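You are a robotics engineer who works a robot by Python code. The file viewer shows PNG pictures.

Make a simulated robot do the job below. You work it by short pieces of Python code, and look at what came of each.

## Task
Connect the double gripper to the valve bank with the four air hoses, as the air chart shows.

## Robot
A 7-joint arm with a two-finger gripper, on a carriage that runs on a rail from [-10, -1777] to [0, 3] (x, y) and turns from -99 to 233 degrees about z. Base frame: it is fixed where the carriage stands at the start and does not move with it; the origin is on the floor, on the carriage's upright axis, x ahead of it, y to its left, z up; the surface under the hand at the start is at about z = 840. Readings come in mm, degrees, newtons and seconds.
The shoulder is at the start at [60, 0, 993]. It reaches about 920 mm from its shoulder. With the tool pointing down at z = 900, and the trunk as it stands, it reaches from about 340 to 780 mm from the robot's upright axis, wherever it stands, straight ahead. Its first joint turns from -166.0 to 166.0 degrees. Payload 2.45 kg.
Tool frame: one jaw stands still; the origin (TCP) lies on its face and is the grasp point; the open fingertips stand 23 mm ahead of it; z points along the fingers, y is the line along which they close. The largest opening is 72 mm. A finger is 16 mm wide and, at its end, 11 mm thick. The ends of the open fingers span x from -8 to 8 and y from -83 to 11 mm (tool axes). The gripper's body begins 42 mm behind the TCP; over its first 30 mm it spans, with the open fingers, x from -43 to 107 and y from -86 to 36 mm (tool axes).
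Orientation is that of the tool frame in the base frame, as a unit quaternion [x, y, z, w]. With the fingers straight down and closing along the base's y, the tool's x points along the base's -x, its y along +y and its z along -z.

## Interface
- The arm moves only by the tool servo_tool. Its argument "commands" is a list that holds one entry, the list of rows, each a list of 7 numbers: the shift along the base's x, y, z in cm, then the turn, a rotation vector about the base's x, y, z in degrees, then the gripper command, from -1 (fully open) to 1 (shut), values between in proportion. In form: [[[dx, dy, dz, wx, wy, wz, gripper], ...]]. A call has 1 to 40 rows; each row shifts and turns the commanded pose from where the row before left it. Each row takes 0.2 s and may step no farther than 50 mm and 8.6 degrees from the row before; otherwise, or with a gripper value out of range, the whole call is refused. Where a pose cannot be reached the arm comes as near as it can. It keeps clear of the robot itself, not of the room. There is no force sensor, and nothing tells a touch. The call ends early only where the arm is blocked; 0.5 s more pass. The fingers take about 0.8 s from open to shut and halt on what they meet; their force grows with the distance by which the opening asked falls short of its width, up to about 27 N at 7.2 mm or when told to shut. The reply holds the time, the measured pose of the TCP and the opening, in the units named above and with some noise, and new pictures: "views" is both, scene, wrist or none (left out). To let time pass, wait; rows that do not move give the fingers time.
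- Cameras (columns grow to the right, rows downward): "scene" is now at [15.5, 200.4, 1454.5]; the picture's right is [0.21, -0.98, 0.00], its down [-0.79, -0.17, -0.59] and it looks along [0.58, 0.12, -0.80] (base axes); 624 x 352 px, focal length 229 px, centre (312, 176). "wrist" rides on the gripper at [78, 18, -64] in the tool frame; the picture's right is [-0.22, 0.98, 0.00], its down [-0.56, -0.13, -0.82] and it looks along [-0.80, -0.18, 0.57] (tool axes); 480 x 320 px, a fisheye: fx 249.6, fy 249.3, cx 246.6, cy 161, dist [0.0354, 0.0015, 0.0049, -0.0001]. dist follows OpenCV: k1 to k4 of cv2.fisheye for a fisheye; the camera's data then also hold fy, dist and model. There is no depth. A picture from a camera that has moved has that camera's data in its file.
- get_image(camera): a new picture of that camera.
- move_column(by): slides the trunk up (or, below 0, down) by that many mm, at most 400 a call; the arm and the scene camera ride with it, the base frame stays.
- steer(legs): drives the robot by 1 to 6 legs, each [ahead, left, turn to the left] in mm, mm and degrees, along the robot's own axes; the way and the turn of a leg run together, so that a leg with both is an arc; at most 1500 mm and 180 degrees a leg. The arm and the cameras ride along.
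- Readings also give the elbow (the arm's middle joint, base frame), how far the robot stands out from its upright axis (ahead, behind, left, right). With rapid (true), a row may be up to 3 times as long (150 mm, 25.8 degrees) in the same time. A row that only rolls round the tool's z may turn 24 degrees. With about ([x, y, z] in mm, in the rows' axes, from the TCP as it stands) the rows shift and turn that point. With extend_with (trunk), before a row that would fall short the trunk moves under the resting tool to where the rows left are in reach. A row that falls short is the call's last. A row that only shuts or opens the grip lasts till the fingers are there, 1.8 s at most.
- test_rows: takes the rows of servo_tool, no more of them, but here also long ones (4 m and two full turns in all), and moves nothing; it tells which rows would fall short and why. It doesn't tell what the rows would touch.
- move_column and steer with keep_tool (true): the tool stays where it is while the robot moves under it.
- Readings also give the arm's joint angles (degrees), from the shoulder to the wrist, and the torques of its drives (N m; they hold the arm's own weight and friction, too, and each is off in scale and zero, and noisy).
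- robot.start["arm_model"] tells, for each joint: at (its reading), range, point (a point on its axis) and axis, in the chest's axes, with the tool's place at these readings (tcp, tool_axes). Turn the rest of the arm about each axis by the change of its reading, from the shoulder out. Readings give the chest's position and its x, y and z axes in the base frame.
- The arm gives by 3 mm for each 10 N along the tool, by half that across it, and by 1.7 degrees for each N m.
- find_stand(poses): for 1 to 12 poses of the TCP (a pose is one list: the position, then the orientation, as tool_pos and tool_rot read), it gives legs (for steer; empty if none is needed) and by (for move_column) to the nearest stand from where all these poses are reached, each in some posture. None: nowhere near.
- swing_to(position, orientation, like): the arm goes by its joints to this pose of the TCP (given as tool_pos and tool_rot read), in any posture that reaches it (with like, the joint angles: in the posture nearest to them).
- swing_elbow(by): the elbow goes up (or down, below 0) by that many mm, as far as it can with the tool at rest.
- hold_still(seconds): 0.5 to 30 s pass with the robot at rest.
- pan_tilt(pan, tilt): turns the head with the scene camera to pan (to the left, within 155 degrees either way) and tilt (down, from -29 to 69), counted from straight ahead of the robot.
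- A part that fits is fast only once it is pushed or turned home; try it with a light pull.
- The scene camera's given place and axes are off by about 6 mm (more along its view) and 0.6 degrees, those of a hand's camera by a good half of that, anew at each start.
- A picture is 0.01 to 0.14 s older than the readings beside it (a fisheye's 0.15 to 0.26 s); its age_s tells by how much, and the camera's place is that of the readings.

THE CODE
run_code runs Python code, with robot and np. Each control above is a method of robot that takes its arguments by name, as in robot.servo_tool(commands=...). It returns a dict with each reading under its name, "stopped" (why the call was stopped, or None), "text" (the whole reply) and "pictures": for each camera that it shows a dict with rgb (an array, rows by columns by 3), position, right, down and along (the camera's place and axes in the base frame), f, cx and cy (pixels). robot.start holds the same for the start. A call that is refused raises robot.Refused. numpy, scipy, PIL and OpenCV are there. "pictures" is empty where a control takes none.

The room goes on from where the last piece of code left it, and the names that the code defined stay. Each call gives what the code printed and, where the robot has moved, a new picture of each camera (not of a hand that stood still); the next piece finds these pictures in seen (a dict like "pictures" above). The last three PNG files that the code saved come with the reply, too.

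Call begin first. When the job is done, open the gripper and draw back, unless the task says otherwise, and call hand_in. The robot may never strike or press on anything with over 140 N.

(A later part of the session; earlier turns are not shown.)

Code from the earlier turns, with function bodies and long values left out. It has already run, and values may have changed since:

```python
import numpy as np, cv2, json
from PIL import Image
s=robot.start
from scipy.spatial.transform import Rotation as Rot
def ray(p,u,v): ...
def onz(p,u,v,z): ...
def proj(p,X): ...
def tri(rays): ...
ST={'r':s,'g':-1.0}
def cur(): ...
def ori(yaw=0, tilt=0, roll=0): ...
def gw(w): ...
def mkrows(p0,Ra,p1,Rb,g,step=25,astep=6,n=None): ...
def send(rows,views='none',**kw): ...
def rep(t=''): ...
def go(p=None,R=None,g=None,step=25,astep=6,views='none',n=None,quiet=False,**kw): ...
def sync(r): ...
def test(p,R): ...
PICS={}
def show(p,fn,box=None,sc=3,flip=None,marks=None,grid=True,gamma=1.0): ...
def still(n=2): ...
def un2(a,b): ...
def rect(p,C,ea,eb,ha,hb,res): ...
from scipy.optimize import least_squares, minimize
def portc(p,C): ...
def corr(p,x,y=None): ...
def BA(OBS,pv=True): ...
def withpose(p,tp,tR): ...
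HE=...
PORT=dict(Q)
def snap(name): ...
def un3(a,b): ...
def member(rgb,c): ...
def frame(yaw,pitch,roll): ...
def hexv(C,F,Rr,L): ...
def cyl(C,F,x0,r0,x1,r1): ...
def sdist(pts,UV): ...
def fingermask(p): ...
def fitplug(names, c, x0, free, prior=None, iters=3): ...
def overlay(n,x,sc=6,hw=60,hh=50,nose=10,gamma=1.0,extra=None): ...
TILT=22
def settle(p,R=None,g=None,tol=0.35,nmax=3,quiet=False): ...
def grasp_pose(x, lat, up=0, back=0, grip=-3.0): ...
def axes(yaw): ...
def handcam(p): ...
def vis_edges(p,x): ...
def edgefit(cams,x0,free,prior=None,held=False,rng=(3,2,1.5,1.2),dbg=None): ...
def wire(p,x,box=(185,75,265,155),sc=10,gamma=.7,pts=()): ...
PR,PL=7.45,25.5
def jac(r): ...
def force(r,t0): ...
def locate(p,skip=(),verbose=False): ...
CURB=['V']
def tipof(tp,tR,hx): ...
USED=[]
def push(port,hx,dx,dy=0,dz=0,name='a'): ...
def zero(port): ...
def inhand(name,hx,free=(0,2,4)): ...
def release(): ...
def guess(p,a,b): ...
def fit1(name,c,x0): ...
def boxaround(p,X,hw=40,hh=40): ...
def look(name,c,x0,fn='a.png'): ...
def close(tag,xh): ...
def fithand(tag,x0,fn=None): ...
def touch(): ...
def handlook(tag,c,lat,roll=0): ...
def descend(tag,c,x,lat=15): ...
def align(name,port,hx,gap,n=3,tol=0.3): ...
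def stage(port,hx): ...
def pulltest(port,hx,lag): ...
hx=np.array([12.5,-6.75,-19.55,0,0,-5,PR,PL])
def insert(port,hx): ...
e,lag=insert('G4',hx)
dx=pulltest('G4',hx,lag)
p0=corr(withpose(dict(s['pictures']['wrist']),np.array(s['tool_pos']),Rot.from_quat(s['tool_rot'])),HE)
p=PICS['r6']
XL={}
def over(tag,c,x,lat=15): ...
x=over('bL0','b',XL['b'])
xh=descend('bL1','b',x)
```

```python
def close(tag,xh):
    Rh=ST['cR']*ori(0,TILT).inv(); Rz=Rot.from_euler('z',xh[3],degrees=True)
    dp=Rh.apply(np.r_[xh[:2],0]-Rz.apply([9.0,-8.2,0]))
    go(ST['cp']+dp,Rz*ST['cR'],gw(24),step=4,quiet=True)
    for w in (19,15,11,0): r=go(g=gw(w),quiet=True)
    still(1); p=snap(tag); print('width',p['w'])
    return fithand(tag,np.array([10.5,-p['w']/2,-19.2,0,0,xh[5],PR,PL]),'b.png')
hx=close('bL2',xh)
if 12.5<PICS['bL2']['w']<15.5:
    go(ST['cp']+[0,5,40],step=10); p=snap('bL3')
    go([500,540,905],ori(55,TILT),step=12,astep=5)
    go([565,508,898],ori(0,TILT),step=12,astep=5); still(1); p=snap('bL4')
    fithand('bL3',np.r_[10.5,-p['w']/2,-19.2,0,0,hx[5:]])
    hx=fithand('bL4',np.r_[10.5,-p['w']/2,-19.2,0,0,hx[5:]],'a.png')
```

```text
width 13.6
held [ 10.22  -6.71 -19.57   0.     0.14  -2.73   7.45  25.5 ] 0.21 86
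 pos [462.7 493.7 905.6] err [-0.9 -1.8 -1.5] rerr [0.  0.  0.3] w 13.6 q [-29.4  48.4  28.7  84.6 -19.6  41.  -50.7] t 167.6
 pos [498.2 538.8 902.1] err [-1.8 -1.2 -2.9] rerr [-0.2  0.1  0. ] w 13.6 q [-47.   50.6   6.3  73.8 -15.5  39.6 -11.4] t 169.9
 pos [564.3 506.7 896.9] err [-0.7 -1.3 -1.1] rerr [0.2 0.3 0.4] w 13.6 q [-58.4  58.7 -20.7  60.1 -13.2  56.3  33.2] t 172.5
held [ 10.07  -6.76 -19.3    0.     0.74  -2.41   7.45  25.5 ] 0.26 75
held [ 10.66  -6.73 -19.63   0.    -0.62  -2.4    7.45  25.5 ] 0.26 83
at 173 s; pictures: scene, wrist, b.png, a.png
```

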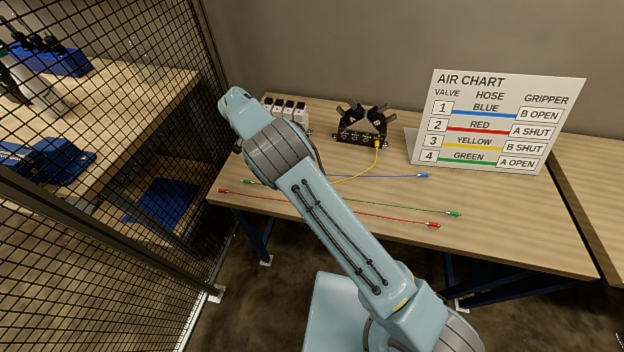

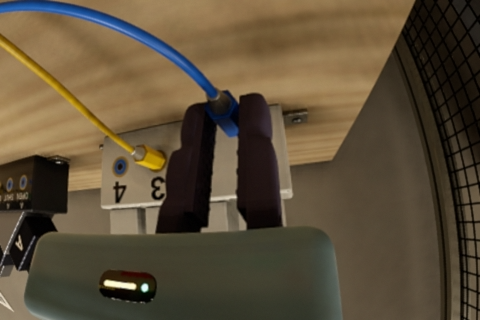

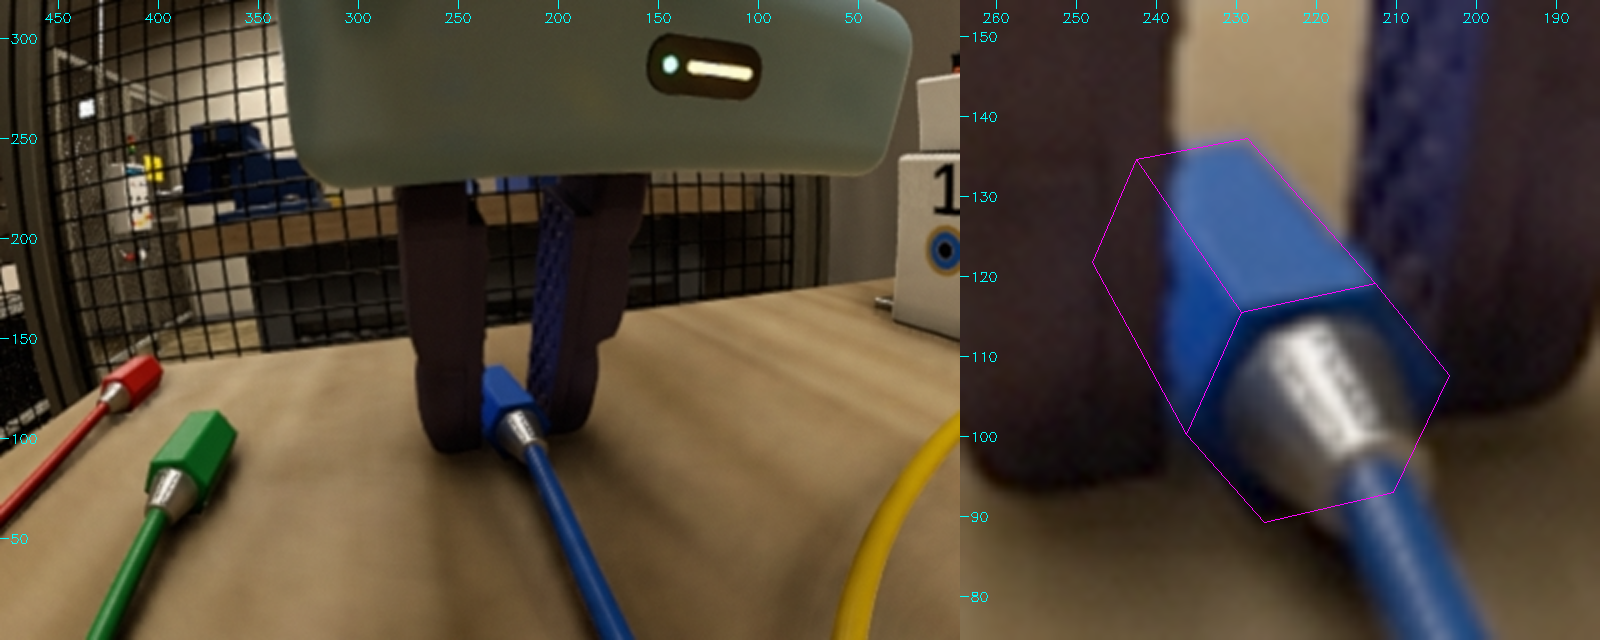

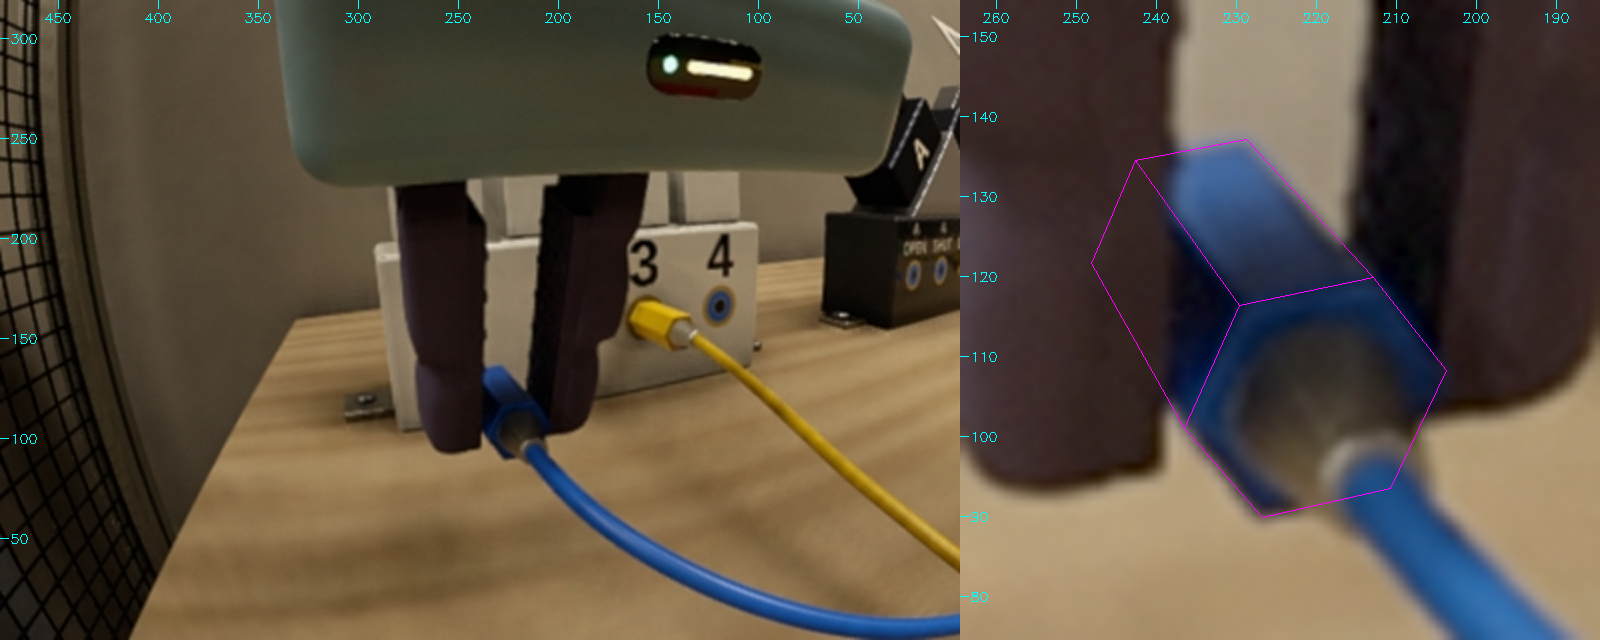

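```python
RES=0.25
FACE={}
for b in 'VG':
    A,B=PORT[b+'1'],PORT[b+'4']; ea=(B-A)/np.linalg.norm(B-A); eb=np.array([0,0,-1.]); eb=eb-ea*(ea@eb); eb/=np.linalg.norm(eb)
    FACE[b]=((A+B)/2+[0,0,10],ea,eb)
def openmask():
    m=np.zeros((320,480),np.uint8); m[88:,232:286]=1; m[224:,15:348]=1
    cv2.fillPoly(m,[np.array([[128,142],[110,118],[90,124],[45,235],[102,235]])],1); return m
def heldmask():
    m=np.zeros((320,480),np.uint8); m[88:,234:284]=1; m[226:,15:348]=1; m[80:143,178:284]=1
    cv2.fillPoly(m,[np.array([[217,120],[177,120],[177,146],[164,150],[152,240],[211,240]])],1); return m
def facerect(p,b,m):
    C,ea,eb=FACE[b]; im,uv=rect(p,C,ea,eb,84,28,RES)
    bad=cv2.remap(m,uv[...,0],uv[...,1],cv2.INTER_NEAREST,borderMode=cv2.BORDER_CONSTANT,borderValue=1)>0
    return im,bad,uv
TEX={}
for b,ns in (('V',['v1','v2','v3','g5','g4']),('G',['g3','g2','v8','v7','v4'])):
    CURB[0]=b; acc=0;ws=0
    for n in ns:
        p=PICS[n]; q=corr(withpose(p,*locate(p)),HE); im,bad,uv=facerect(q,b,openmask())
        w=np.abs(np.gradient(uv[...,0],axis=1)*np.gradient(uv[...,1],axis=0))**2*cv2.GaussianBlur((cv2.dilate(bad.astype(np.uint8),np.ones((9,9)))==0).astype(np.float32),(0,0),2)*(~bad)
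        g=im.astype(np.float32); g/=np.median(g.mean(-1)[~bad]) if b=='V' else 100
        acc=acc+g*w[...,None]; ws=ws+w
    TEX[b]=(acc/(ws[...,None]+1e-12)).astype(np.float32)
Image.fromarray(np.vstack([np.clip(TEX[b]*(150 if b=='V' else 130),0,255).astype(np.uint8) for b in 'VG'])).resize((1346,900)).save('a.png')
def landmarks(p,b,skip):
    im,bad,uv=facerect(p,b,heldmask()); C,ea,eb=FACE[b]; out=[]
    g=im.astype(np.float32); T=TEX[b]
    for i in range(4):
        a0=(PORT[b+str(i+1)]-C)@ea
        for kind,b0,ha,hb in (('ring',10,11,11),('txt',-11 if b=='V' else -9.5,10 if b=='V' else 17,11 if b=='V' else 8.5)):
            if kind=='ring' and b+str(i+1) in skip: continue
            ca=int(round((a0+84)/RES));cb=int(round((b0+28)/RES));na=int(ha/RES);nb=int(hb/RES);sr=14
            sl=(slice(cb-nb,cb+nb+1),slice(ca-na,ca+na+1)); ok=~bad[sl]
            if ok.mean()<0.45: continue
            f=(lambda I:I[...,0]) 
            t=f(g)[sl]; ref=f(T)[cb-nb-sr:cb+nb+1+sr,ca-na-sr:ca+na+1+sr]
            if t[ok].std()<0.12*t[ok].mean(): continue
            r=cv2.matchTemplate(np.ascontiguousarray(ref),np.ascontiguousarray(t),cv2.TM_CCOEFF_NORMED,mask=ok.astype(np.float32))
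            j,k=np.unravel_index(np.nanargmax(r),r.shape)
            if r[j,k]<0.88 or j in(0,2*sr) or k in(0,2*sr): continue
            dj=j-sr+0.5*(r[j-1,k]-r[j+1,k])/(r[j-1,k]-2*r[j,k]+r[j+1,k]); dk=k-sr+0.5*(r[j,k-1]-r[j,k+1])/(r[j,k-1]-2*r[j,k]+r[j,k+1])
            jj,kk=np.nonzero(ok); mj=int(cb-nb+jj.mean());mk_=int(ca-na+kk.mean())
            X=C+ea*((mk_+dk)*RES-84)+eb*((mj+dj)*RES-28)
            out.append((kind+str(i+1),X,uv[mj,mk_].astype(float),0.15 if ok.mean()>.9 else 0.3))
    return out
locate_old=locate
def locate(p,skip=(),verbose=False):
    ob=landmarks(p,CURB[0],skip)
    def pose(y): return p['tp']+y[:3],Rot.from_rotvec(y[3:],degrees=True)*p['tR']
    def res(y):
        c=corr(withpose(p,*pose(y)),HE)
        return np.r_[np.ravel([(proj(c,X)-uv)/sd for k,X,uv,sd in ob]),y[:3]/1.0,y[3:]/0.12]
    r=least_squares(res,np.zeros(6),loss='soft_l1',f_scale=2)
    if verbose:
        with np.printoptions(precision=2): print('  marks',[o[0] for o in ob],'corr',r.x,'cost',round(r.cost,1))
    return pose(r.x)
CURB[0]='V'; locate(PICS['yL6'],['V3'],True); locate_old(PICS['yL6'],['V3'],True)
CURB[0]='G'; locate(PICS['a'],['G4'],True); locate_old(PICS['a'],['G4'],True)
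hx=np.array([10.3,-6.75,-19.45,0,0,-2.5,PR,PL])
stage('V1',hx); show(PICS['a'],'b.png')
```

```text
marks ['ring1', 'txt1', 'ring2', 'txt2'] corr [-0.51 -0.87  0.17 -0.04 -0.01  0.  ] cost 0.8
  ports ['G1', 'G2', 'V1', 'V2'] corr [-0.5  -0.85  0.14 -0.04  0.   -0.03] cost 0.6
  marks ['ring1', 'txt1', 'ring2', 'txt2', 'ring3', 'txt3'] corr [-0.01 -0.58  0.02 -0.04  0.01 -0.07] cost 1.4
  ports ['G1', 'G2', 'G3'] corr [ 0.21 -0.6  -0.16  0.01 -0.   -0.03] cost 0.4
 pos [600.9 505.8 891.9] err [-1.1 -1.  -2.1] rerr [0.2 0.1 0. ] w 13.6 q [-54.4  63.4 -20.1  50.1 -14.   61.8  29.6] t 174.6
  marks ['txt3', 'ring4', 'txt4'] corr [-1.22 -1.4   0.19 -0.04  0.02 -0.06] cost 2.4
tip-port [-10.1   -0.89  -0.74] cp [602.04 506.84 894.04] rot [ 0.18  0.12 -0.01]
  marks ['txt3', 'ring4', 'txt4'] corr [-0.57  0.33 -0.96 -0.04  0.03 -0.04] cost 1.6
tip-port [-2.56 -0.34  0.2 ] cp [609.14 507.48 894.78] rot [0.19 0.13 0.  ]
at 177 s; pictures: scene, wrist, a.png, b.png
```

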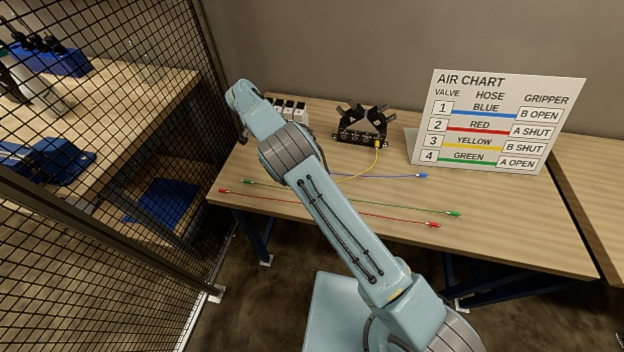

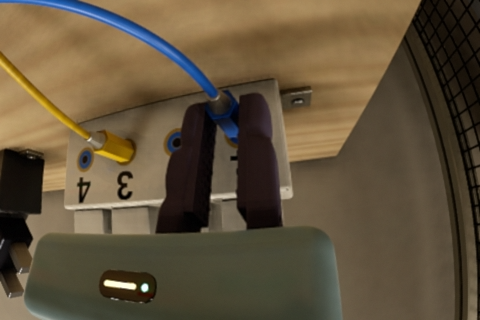

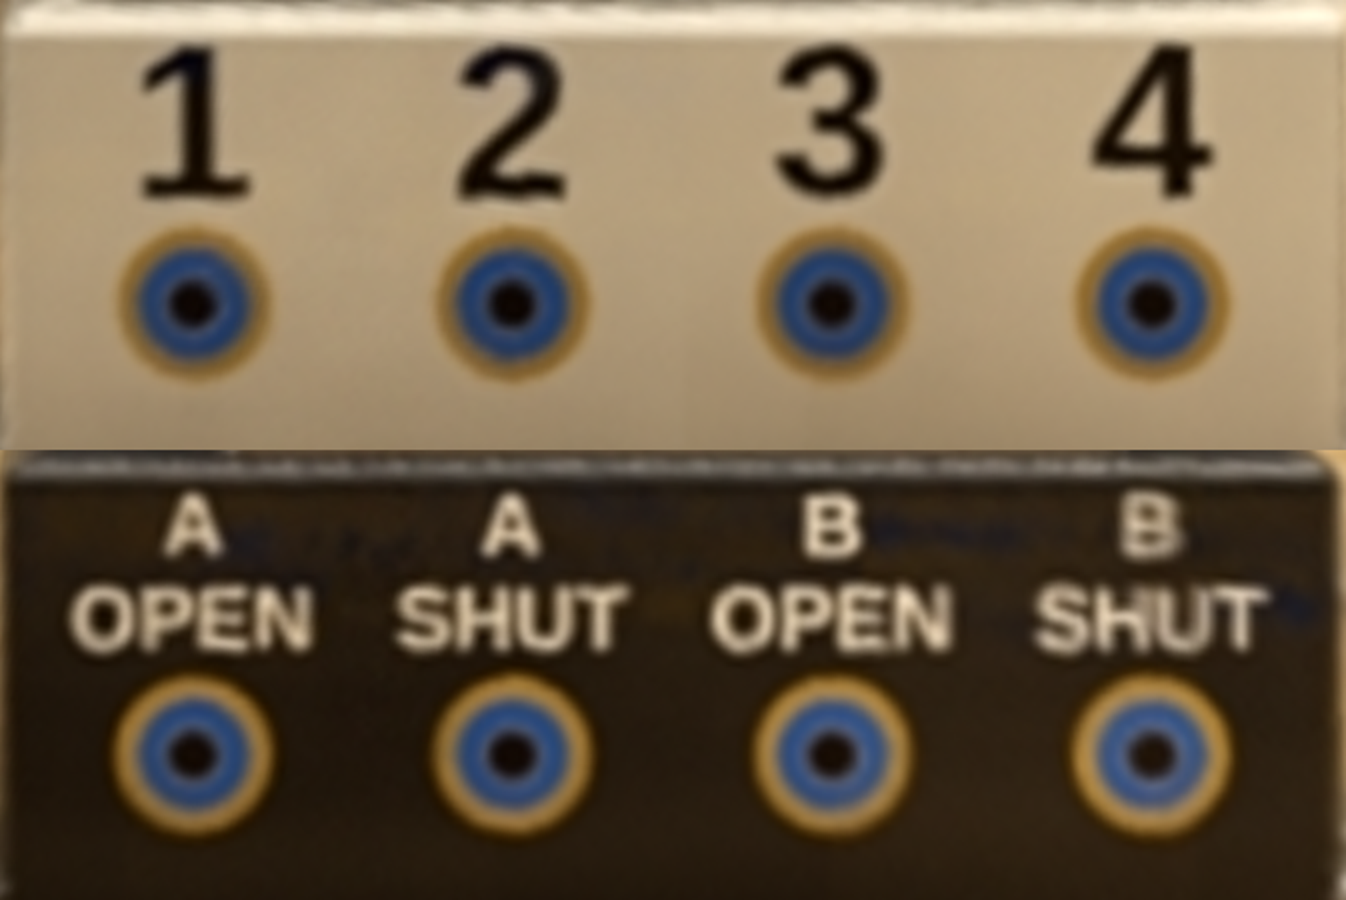

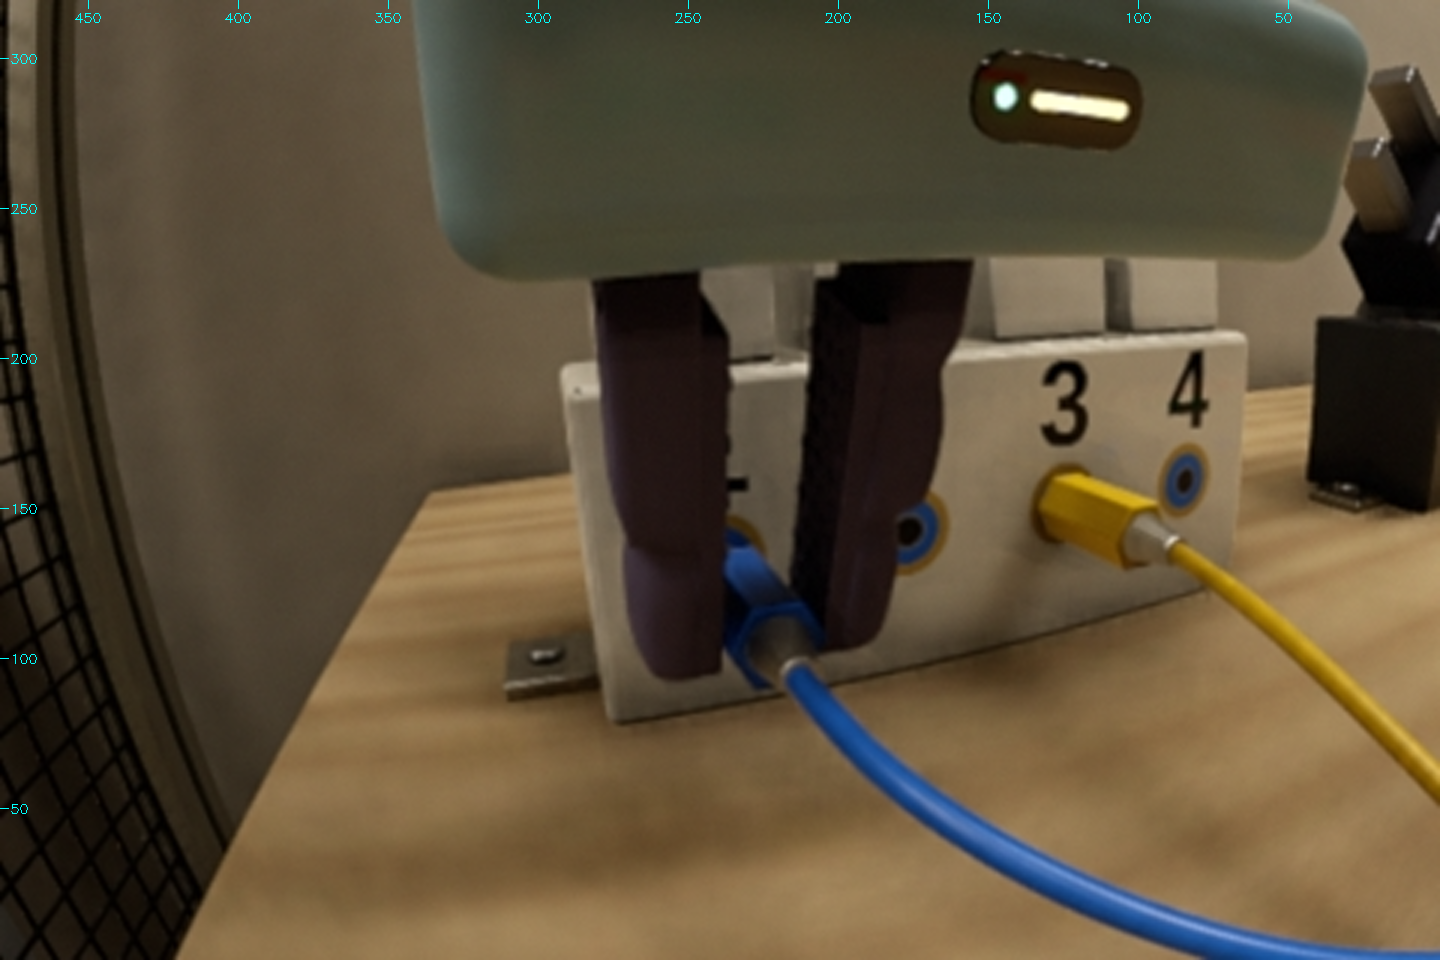

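```python
e,lag=insert('V1',hx)
show(PICS['a'],'b.png',(100,60,320,220),6,gamma=.7)
```

```text
cpx 610.6 tip-port [-1.8  0.1  0.2] lag [ 0.8 -0.5  0.1] F [ 0.   0.1 -0.1] rot [0.2 0.1 0. ] w 13.6
cpx 612.1 tip-port [-0.9  0.3  0. ] lag [ 1.3 -0.6  0.2] F [-0.2 -0.2  0.1] rot [0.2 0.1 0. ] w 13.6
cpx 613.6 tip-port [ 1.1 -0.2  0.1] lag [ 0.9 -0.1  0.1] F [-0.3  0.2 -0.5] rot [0.2 0.1 0. ] w 13.6
cpx 615.1 tip-port [ 2.4 -0.5 -0.1] lag [1.  0.  0.2] F [-2.6 -1.4 -0.3] rot [ 0.1  0.3 -0.2] w 13.6
cpx 616.6 tip-port [ 2.6 -0.1  0.1] lag [ 2.2 -0.4  0. ] F [-3.1 -1.4 -0.7] rot [ 0.1  0.3 -0.2] w 13.6
cpx 618.1 tip-port [ 3.5 -0.2  0. ] lag [ 2.9 -0.3  0.1] F [-5.7 -2.5 -0.2] rot [ 0.1  0.4 -0.2] w 13.6
cpx 619.6 tip-port [ 4.7 -0.2  0. ] lag [ 3.  -0.3 -0.1] F [-8.2 -2.4 -0.7] rot [ 0.1  0.7 -0.2] w 13.6
cpx 621.1 tip-port [ 5.3 -0.2  0. ] lag [ 3.9 -0.5 -0.2] F [-10.4  -4.2   0.3] rot [ 0.1  0.8 -0.4] w 13.6
cpx 622.6 tip-port [ 6.  -0.2 -0.1] lag [ 4.6 -0.4 -0.2] F [-13.1  -4.    0.4] rot [ 0.1  0.9 -0.4] w 13.6
cpx 624.1 tip-port [ 8.5 -0.2  0. ] lag [ 3.7 -0.3 -0.1] F [-11.1  -3.7  -0.6] rot [ 0.1  0.7 -0.3] w 13.6
cpx 625.6 tip-port [10.4 -0.4 -0.1] lag [ 3.4 -0.1 -0. ] F [-11.   -3.3  -0.7] rot [ 0.1  0.7 -0.3] w 13.6
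cpx 627.1 tip-port [10.6 -0.5 -0.2] lag [ 4.5 -0.2 -0. ] F [-14.2  -4.3  -1.1] rot [ 0.1  0.9 -0.4] w 13.6
cpx 628.6 tip-port [10.8 -0.5 -0.4] lag [ 5.8 -0.2  0.1] F [-18.   -6.4  -1.2] rot [-0.   1.  -0.6] w 13.6
cpx 630.1 tip-port [11.1 -0.6 -0.4] lag [ 6.9 -0.2  0. ] F [-22.9  -7.1  -0.7] rot [ 0.   1.3 -0.6] w 13.6
bottomed
in hand [ 10.25  -6.75 -19.25   0.     1.23  -2.5    7.45  25.5 ]
at 187 s; pictures: scene, wrist, b.png
```

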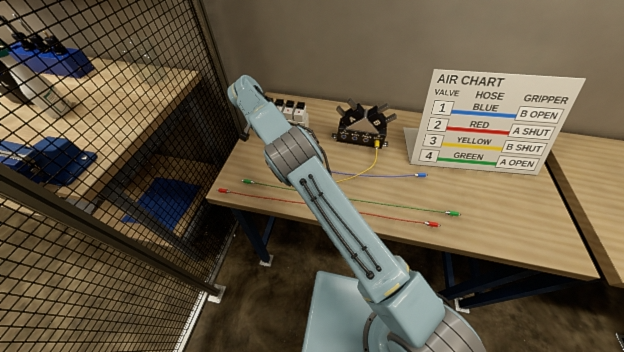

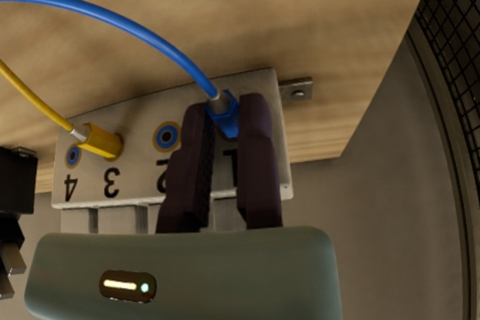

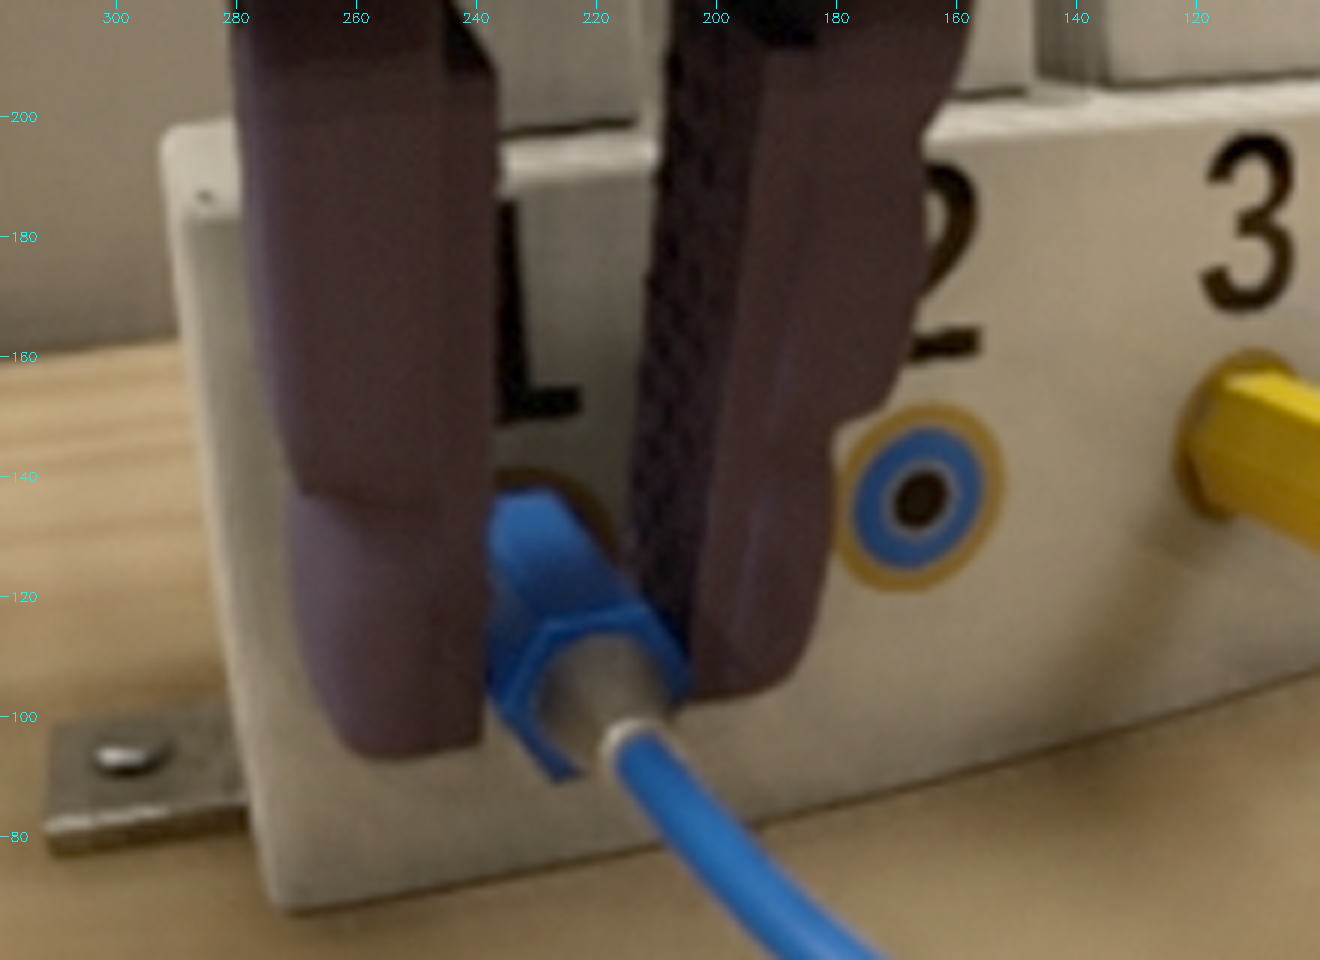

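```python
dx=pulltest('V1',hx,lag); print('moved',dx)
if dx>-0.6:
    release(); USED.append('V1')
    go([470,300,1010],ori(-10,0),step=30); p=snap('r7'); show(p,'a.png')
    go([490,20,950],ori(-85,10),gw(32),step=25); p=snap('r8'); show(p,'b.png')
```

```text
cpx 623.3 tip-port [11.  -0.5 -0.3] lag [0.5 0.1 0.4] F [-3.3 -0.9 -0.8] rot [ 0.1  0.4 -0.1] w 13.6
cpx 620.3 tip-port [10.8 -0.4 -0.1] lag [-2.2  0.2  0.4] F [ 5.7  3.5 -0.1] rot [0.3 0.  0.2] w 13.6
in hand [ 10.66  -6.75 -19.45   0.     1.33  -2.5    7.45  25.5 ]
cpx 622.5 tip-port [11.  -0.5 -0.3] lag [-0.2  0.   0.4] F [ 0.3 -0.1 -2.1] rot [ 0.1  0.2 -0.1] w 13.6
moved -0.14167190536352336
 pos [571.4 509.5 948.9] err [-2.1 -1.5 -0.9] rerr [ 0.2  0.2 -0.2] w 22.6 q [-57.3  57.2 -21.1  53.5 -15.9  65.7  29.2] t 194.1
 pos [ 469.7  300.1 1008.6] err [-0.3  0.1 -1.4] rerr [-0.2 -0.1  0. ] w 22.6 q [-49.5  27.6 -18.5  97.1  -8.3  66.8  19.3] t 196.3
 pos [488.2  18.  947.1] err [-1.8 -2.  -2.9] rerr [-0.   0.2  0.1] w 31.7 q [-41.3  29.1 -45.  117.7   3.   47.9  60.9] t 199.6
at 200 s; pictures: scene, wrist, a.png, b.png
```

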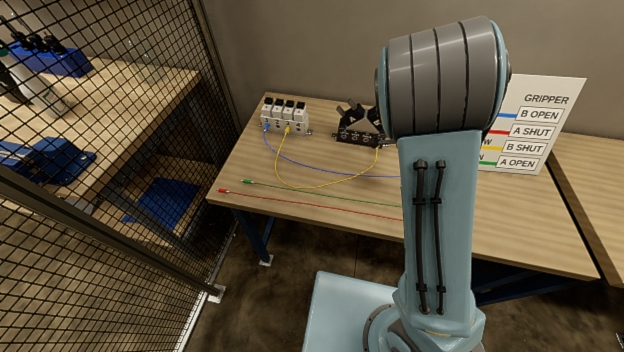

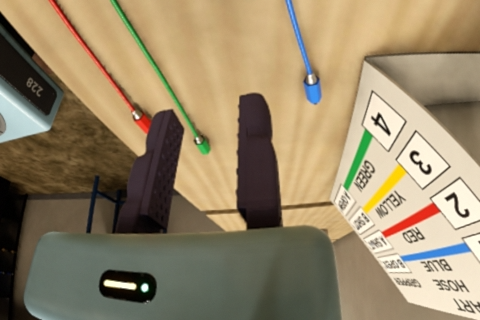

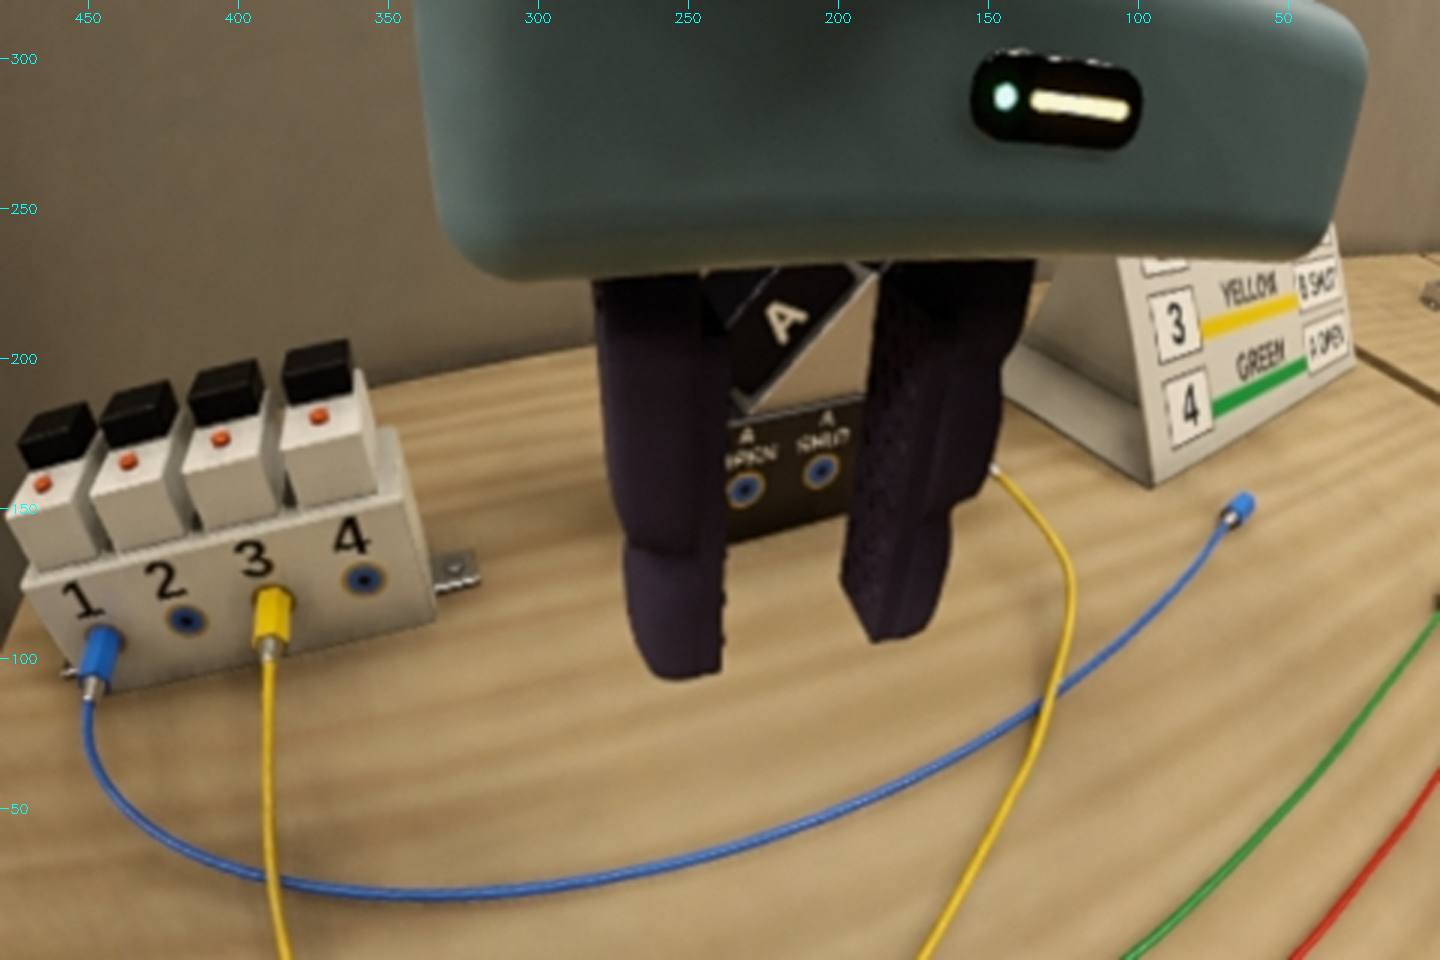

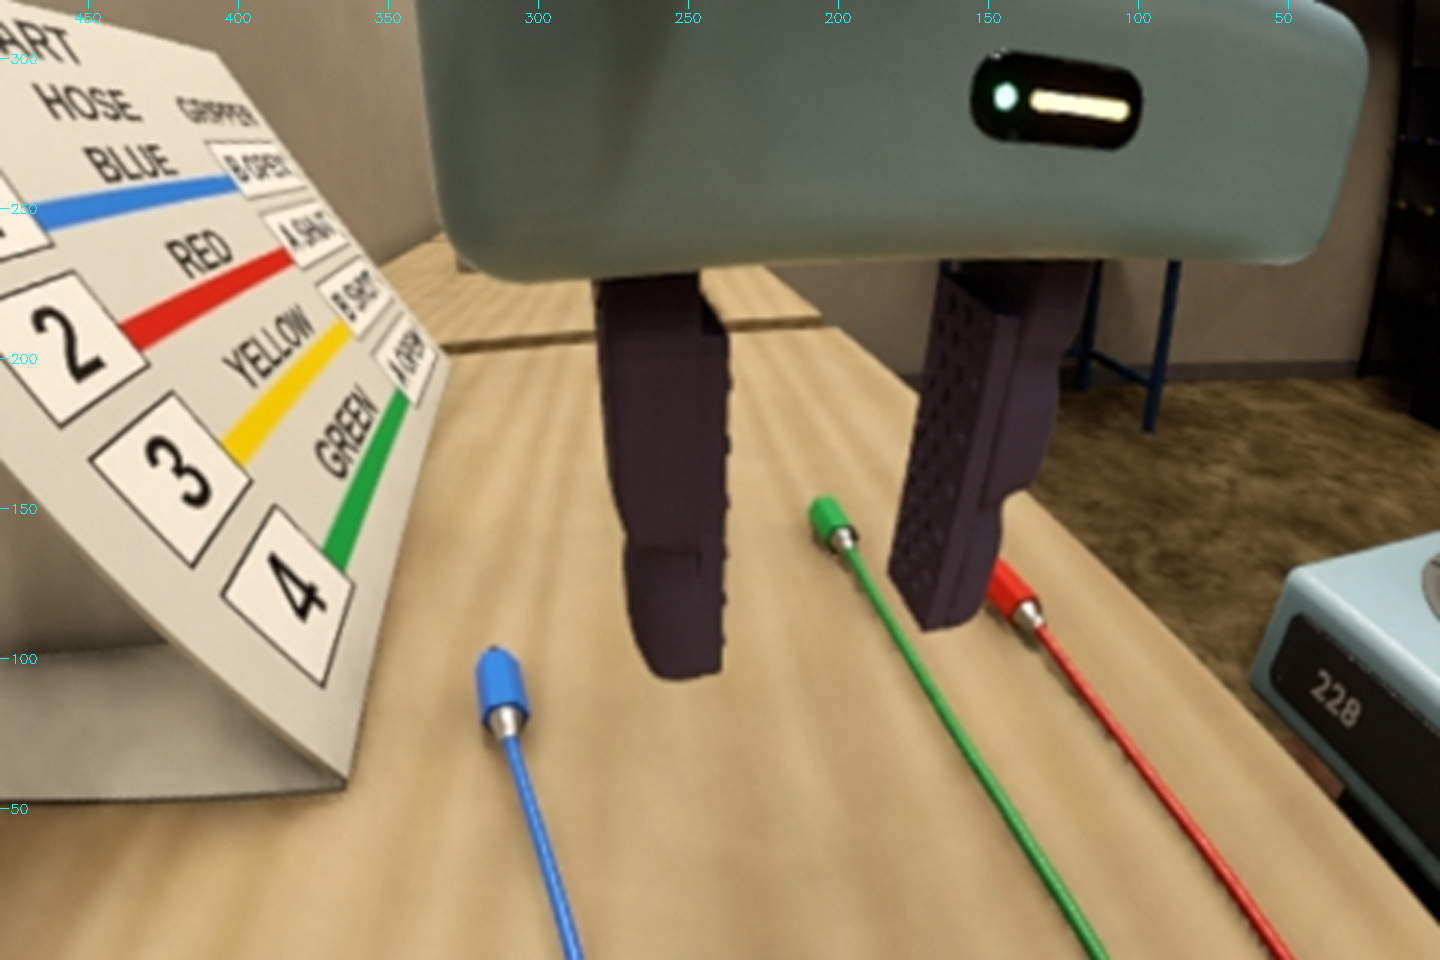

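```python
p=PICS['r8']
x=fit1('r8','b',guess(p,(500,685),(512,742)))
pp,R=grasp_pose(x,12)
c0=np.array([587,-35,840.]); e=np.array([46,-440,0.]); e/=np.linalg.norm(e); u=np.array([141,13,257.]); nrm=np.cross(e,u); nrm/=np.linalg.norm(nrm); nrm*=-np.sign(nrm[0])
for v in ([-43,36,-42],[107,36,-42],[107,36,-72],[0,11,23],[-8,15,0],[50,60,-100],[-50,60,-100]):
    X=pp+R.apply(v); print(v,X,'dist to chart plane %.0f along %.0f'%((X-c0)@nrm,(X-c0)@e))
print('yellow crossing',onz(PICS['r7'],*un3(1050,700),846))
Image.fromarray(wire(p,x,boxaround(p,x[:3],30,30),12)).save('a.png')
```

```text
r8 b [544.86 -68.85 -78.19] 0.14 edge [544.87 -68.05 -78.62 -15.45] 0.27 58
[-43, 36, -42] [594.7 -72.2 920.3] dist to chart plane 35 along 38
[107, 36, -42] [567.2  64.1 864.2] dist to chart plane 20 along -101
[107, 36, -72] [565.   75.1 892. ] dist to chart plane 34 along -112
[0, 11, 23] [567.1 -62.  844. ] dist to chart plane 22 along 25
[-8, 15, 0] [570.8 -60.  868.3] dist to chart plane 30 along 23
[50, 60, -100] [596.9  38.3 939.3] dist to chart plane 33 along -72
[-50, 60, -100] [615.2 -52.6 976.7] dist to chart plane 43 along 20
yellow crossing [500.1 139.9 846. ]
at 200 s; pictures: a.png
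```

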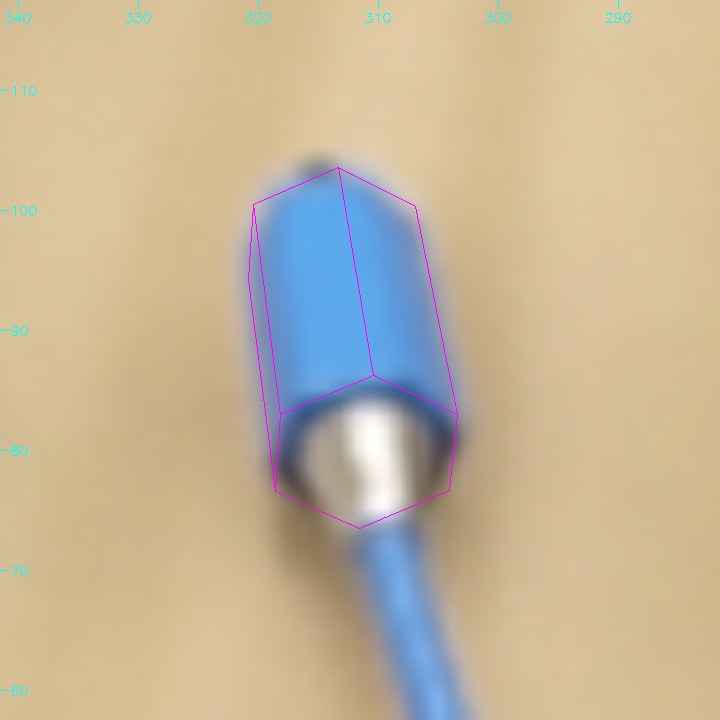

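```python
x[5]=0
x=over('bR0','b',x,13)
xh=descend('bR1','b',x,13)
```

```text
[554.6 -50.6 895.3] every row is in reach
 pos [555.3 -51.4 896.1] err [-1.  -2.6 -2.1] rerr [0.1 0.2 0.2] w 31.7 q [-32.6  42.2 -43.7 109.8   2.5  37.4  57.4] t 201.9
bR0 b [544.64 -68.08 -79.37] 0.1 edge [544.61 -67.57 -78.75   2.57] 0.2 162
  touch [(np.float64(868.6), np.float64(0.8)), (np.float64(867.6), np.float64(-0.0)), (np.float64(866.6), np.float64(1.1)), (np.float64(865.6), np.float64(4.0)), (np.float64(864.6), np.float64(7.5))] z 864.9
in hand frame [ 11.76 -14.31 -18.7   -0.34   0.     0.24   7.45  25.5 ] 0.21 131
at 209 s; pictures: scene, wrist, c.png, a.png
```

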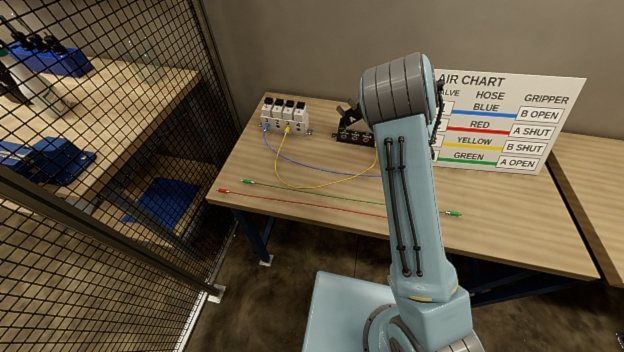

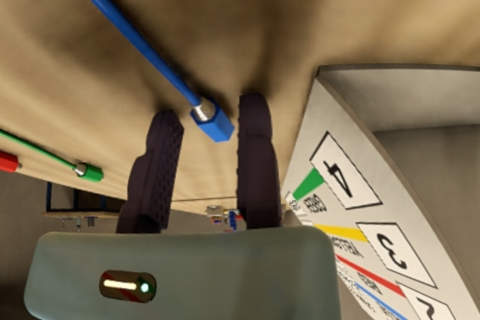

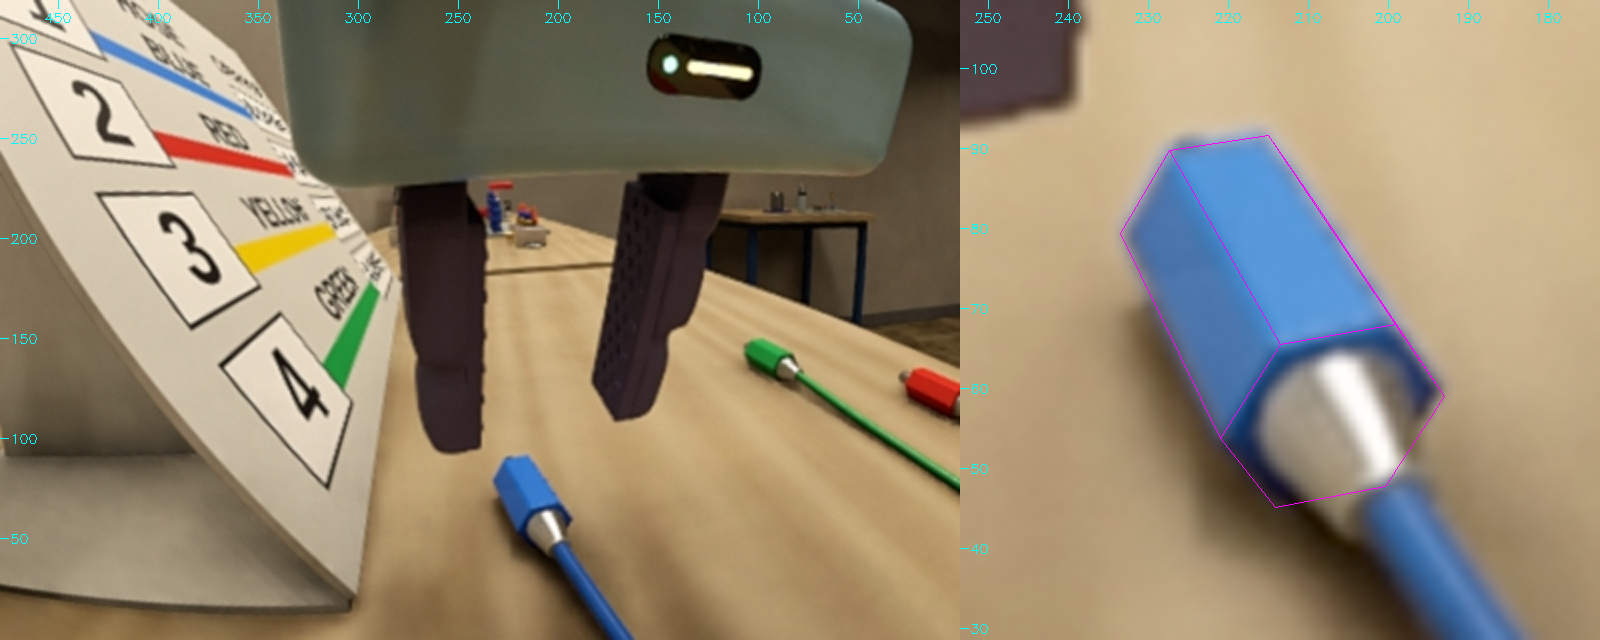

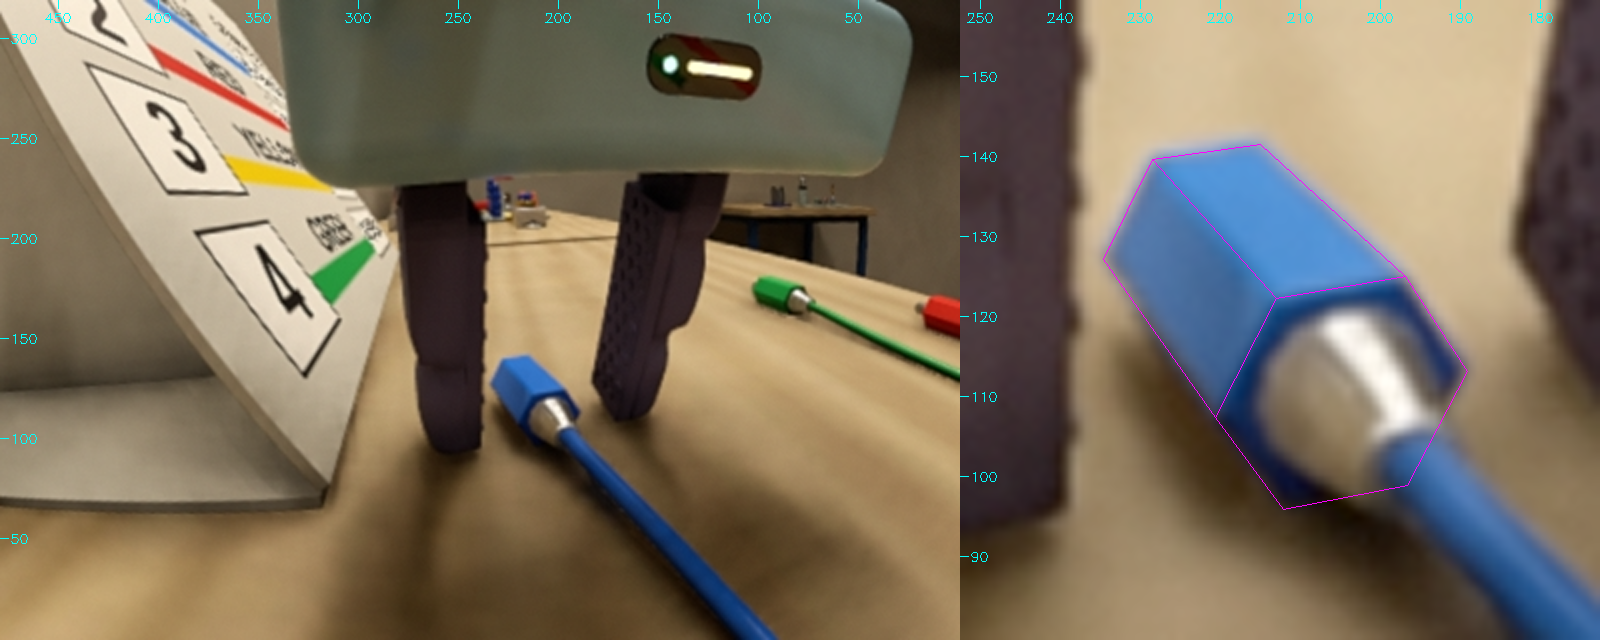

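```python
hx=close('bR2',xh)
if 12.5<PICS['bR2']['w']<15.5:
    go(ST['cp']+[-15,8,50],step=10); p=snap('bR3')
    go([510,40,925],ori(-40,TILT),step=12,astep=5)
    go([550,138,925],ori(0,TILT),step=12,astep=5); still(1); p=snap('bR4')
    h3=fithand('bR3',np.r_[10.5,-p['w']/2,-19.2,0,0,hx[5:]])
    h4=fithand('bR4',np.r_[10.5,-p['w']/2,-19.2,0,0,hx[5:]],'a.png')
```

```text
width 13.6
held [  9.26  -6.7  -19.76   0.     0.19  -3.97   7.45  25.5 ] 0.34 75
 pos [533.6 -49.7 916. ] err [-3.7 -0.9 -1.8] rerr [0.1 0.1 0.2] w 13.6 q [-35.5  38.7 -46.4 113.3   1.   38.   57.8] t 214.7
 pos [507.5  38.1 922.8] err [-2.5 -1.9 -2.2] rerr [-0.3  0.1  0. ] w 13.6 q [-41.1  28.7 -37.  124.1  -4.9  20.6  44.3] t 217.1
 pos [546.6 136.6 923.1] err [-3.4 -1.4 -1.9] rerr [0.3 0.1 0.1] w 13.6 q [-26.6  28.  -10.9 117.   -9.4  16.8  18.6] t 219.3
held [  8.6   -6.74 -19.72   0.     0.31  -3.21   7.45  25.5 ] 0.3 72
held [ 10.13  -6.74 -19.55   0.     0.52  -2.5    7.45  25.5 ] 0.29 72
at 220 s; pictures: scene, wrist, b.png, a.png
```

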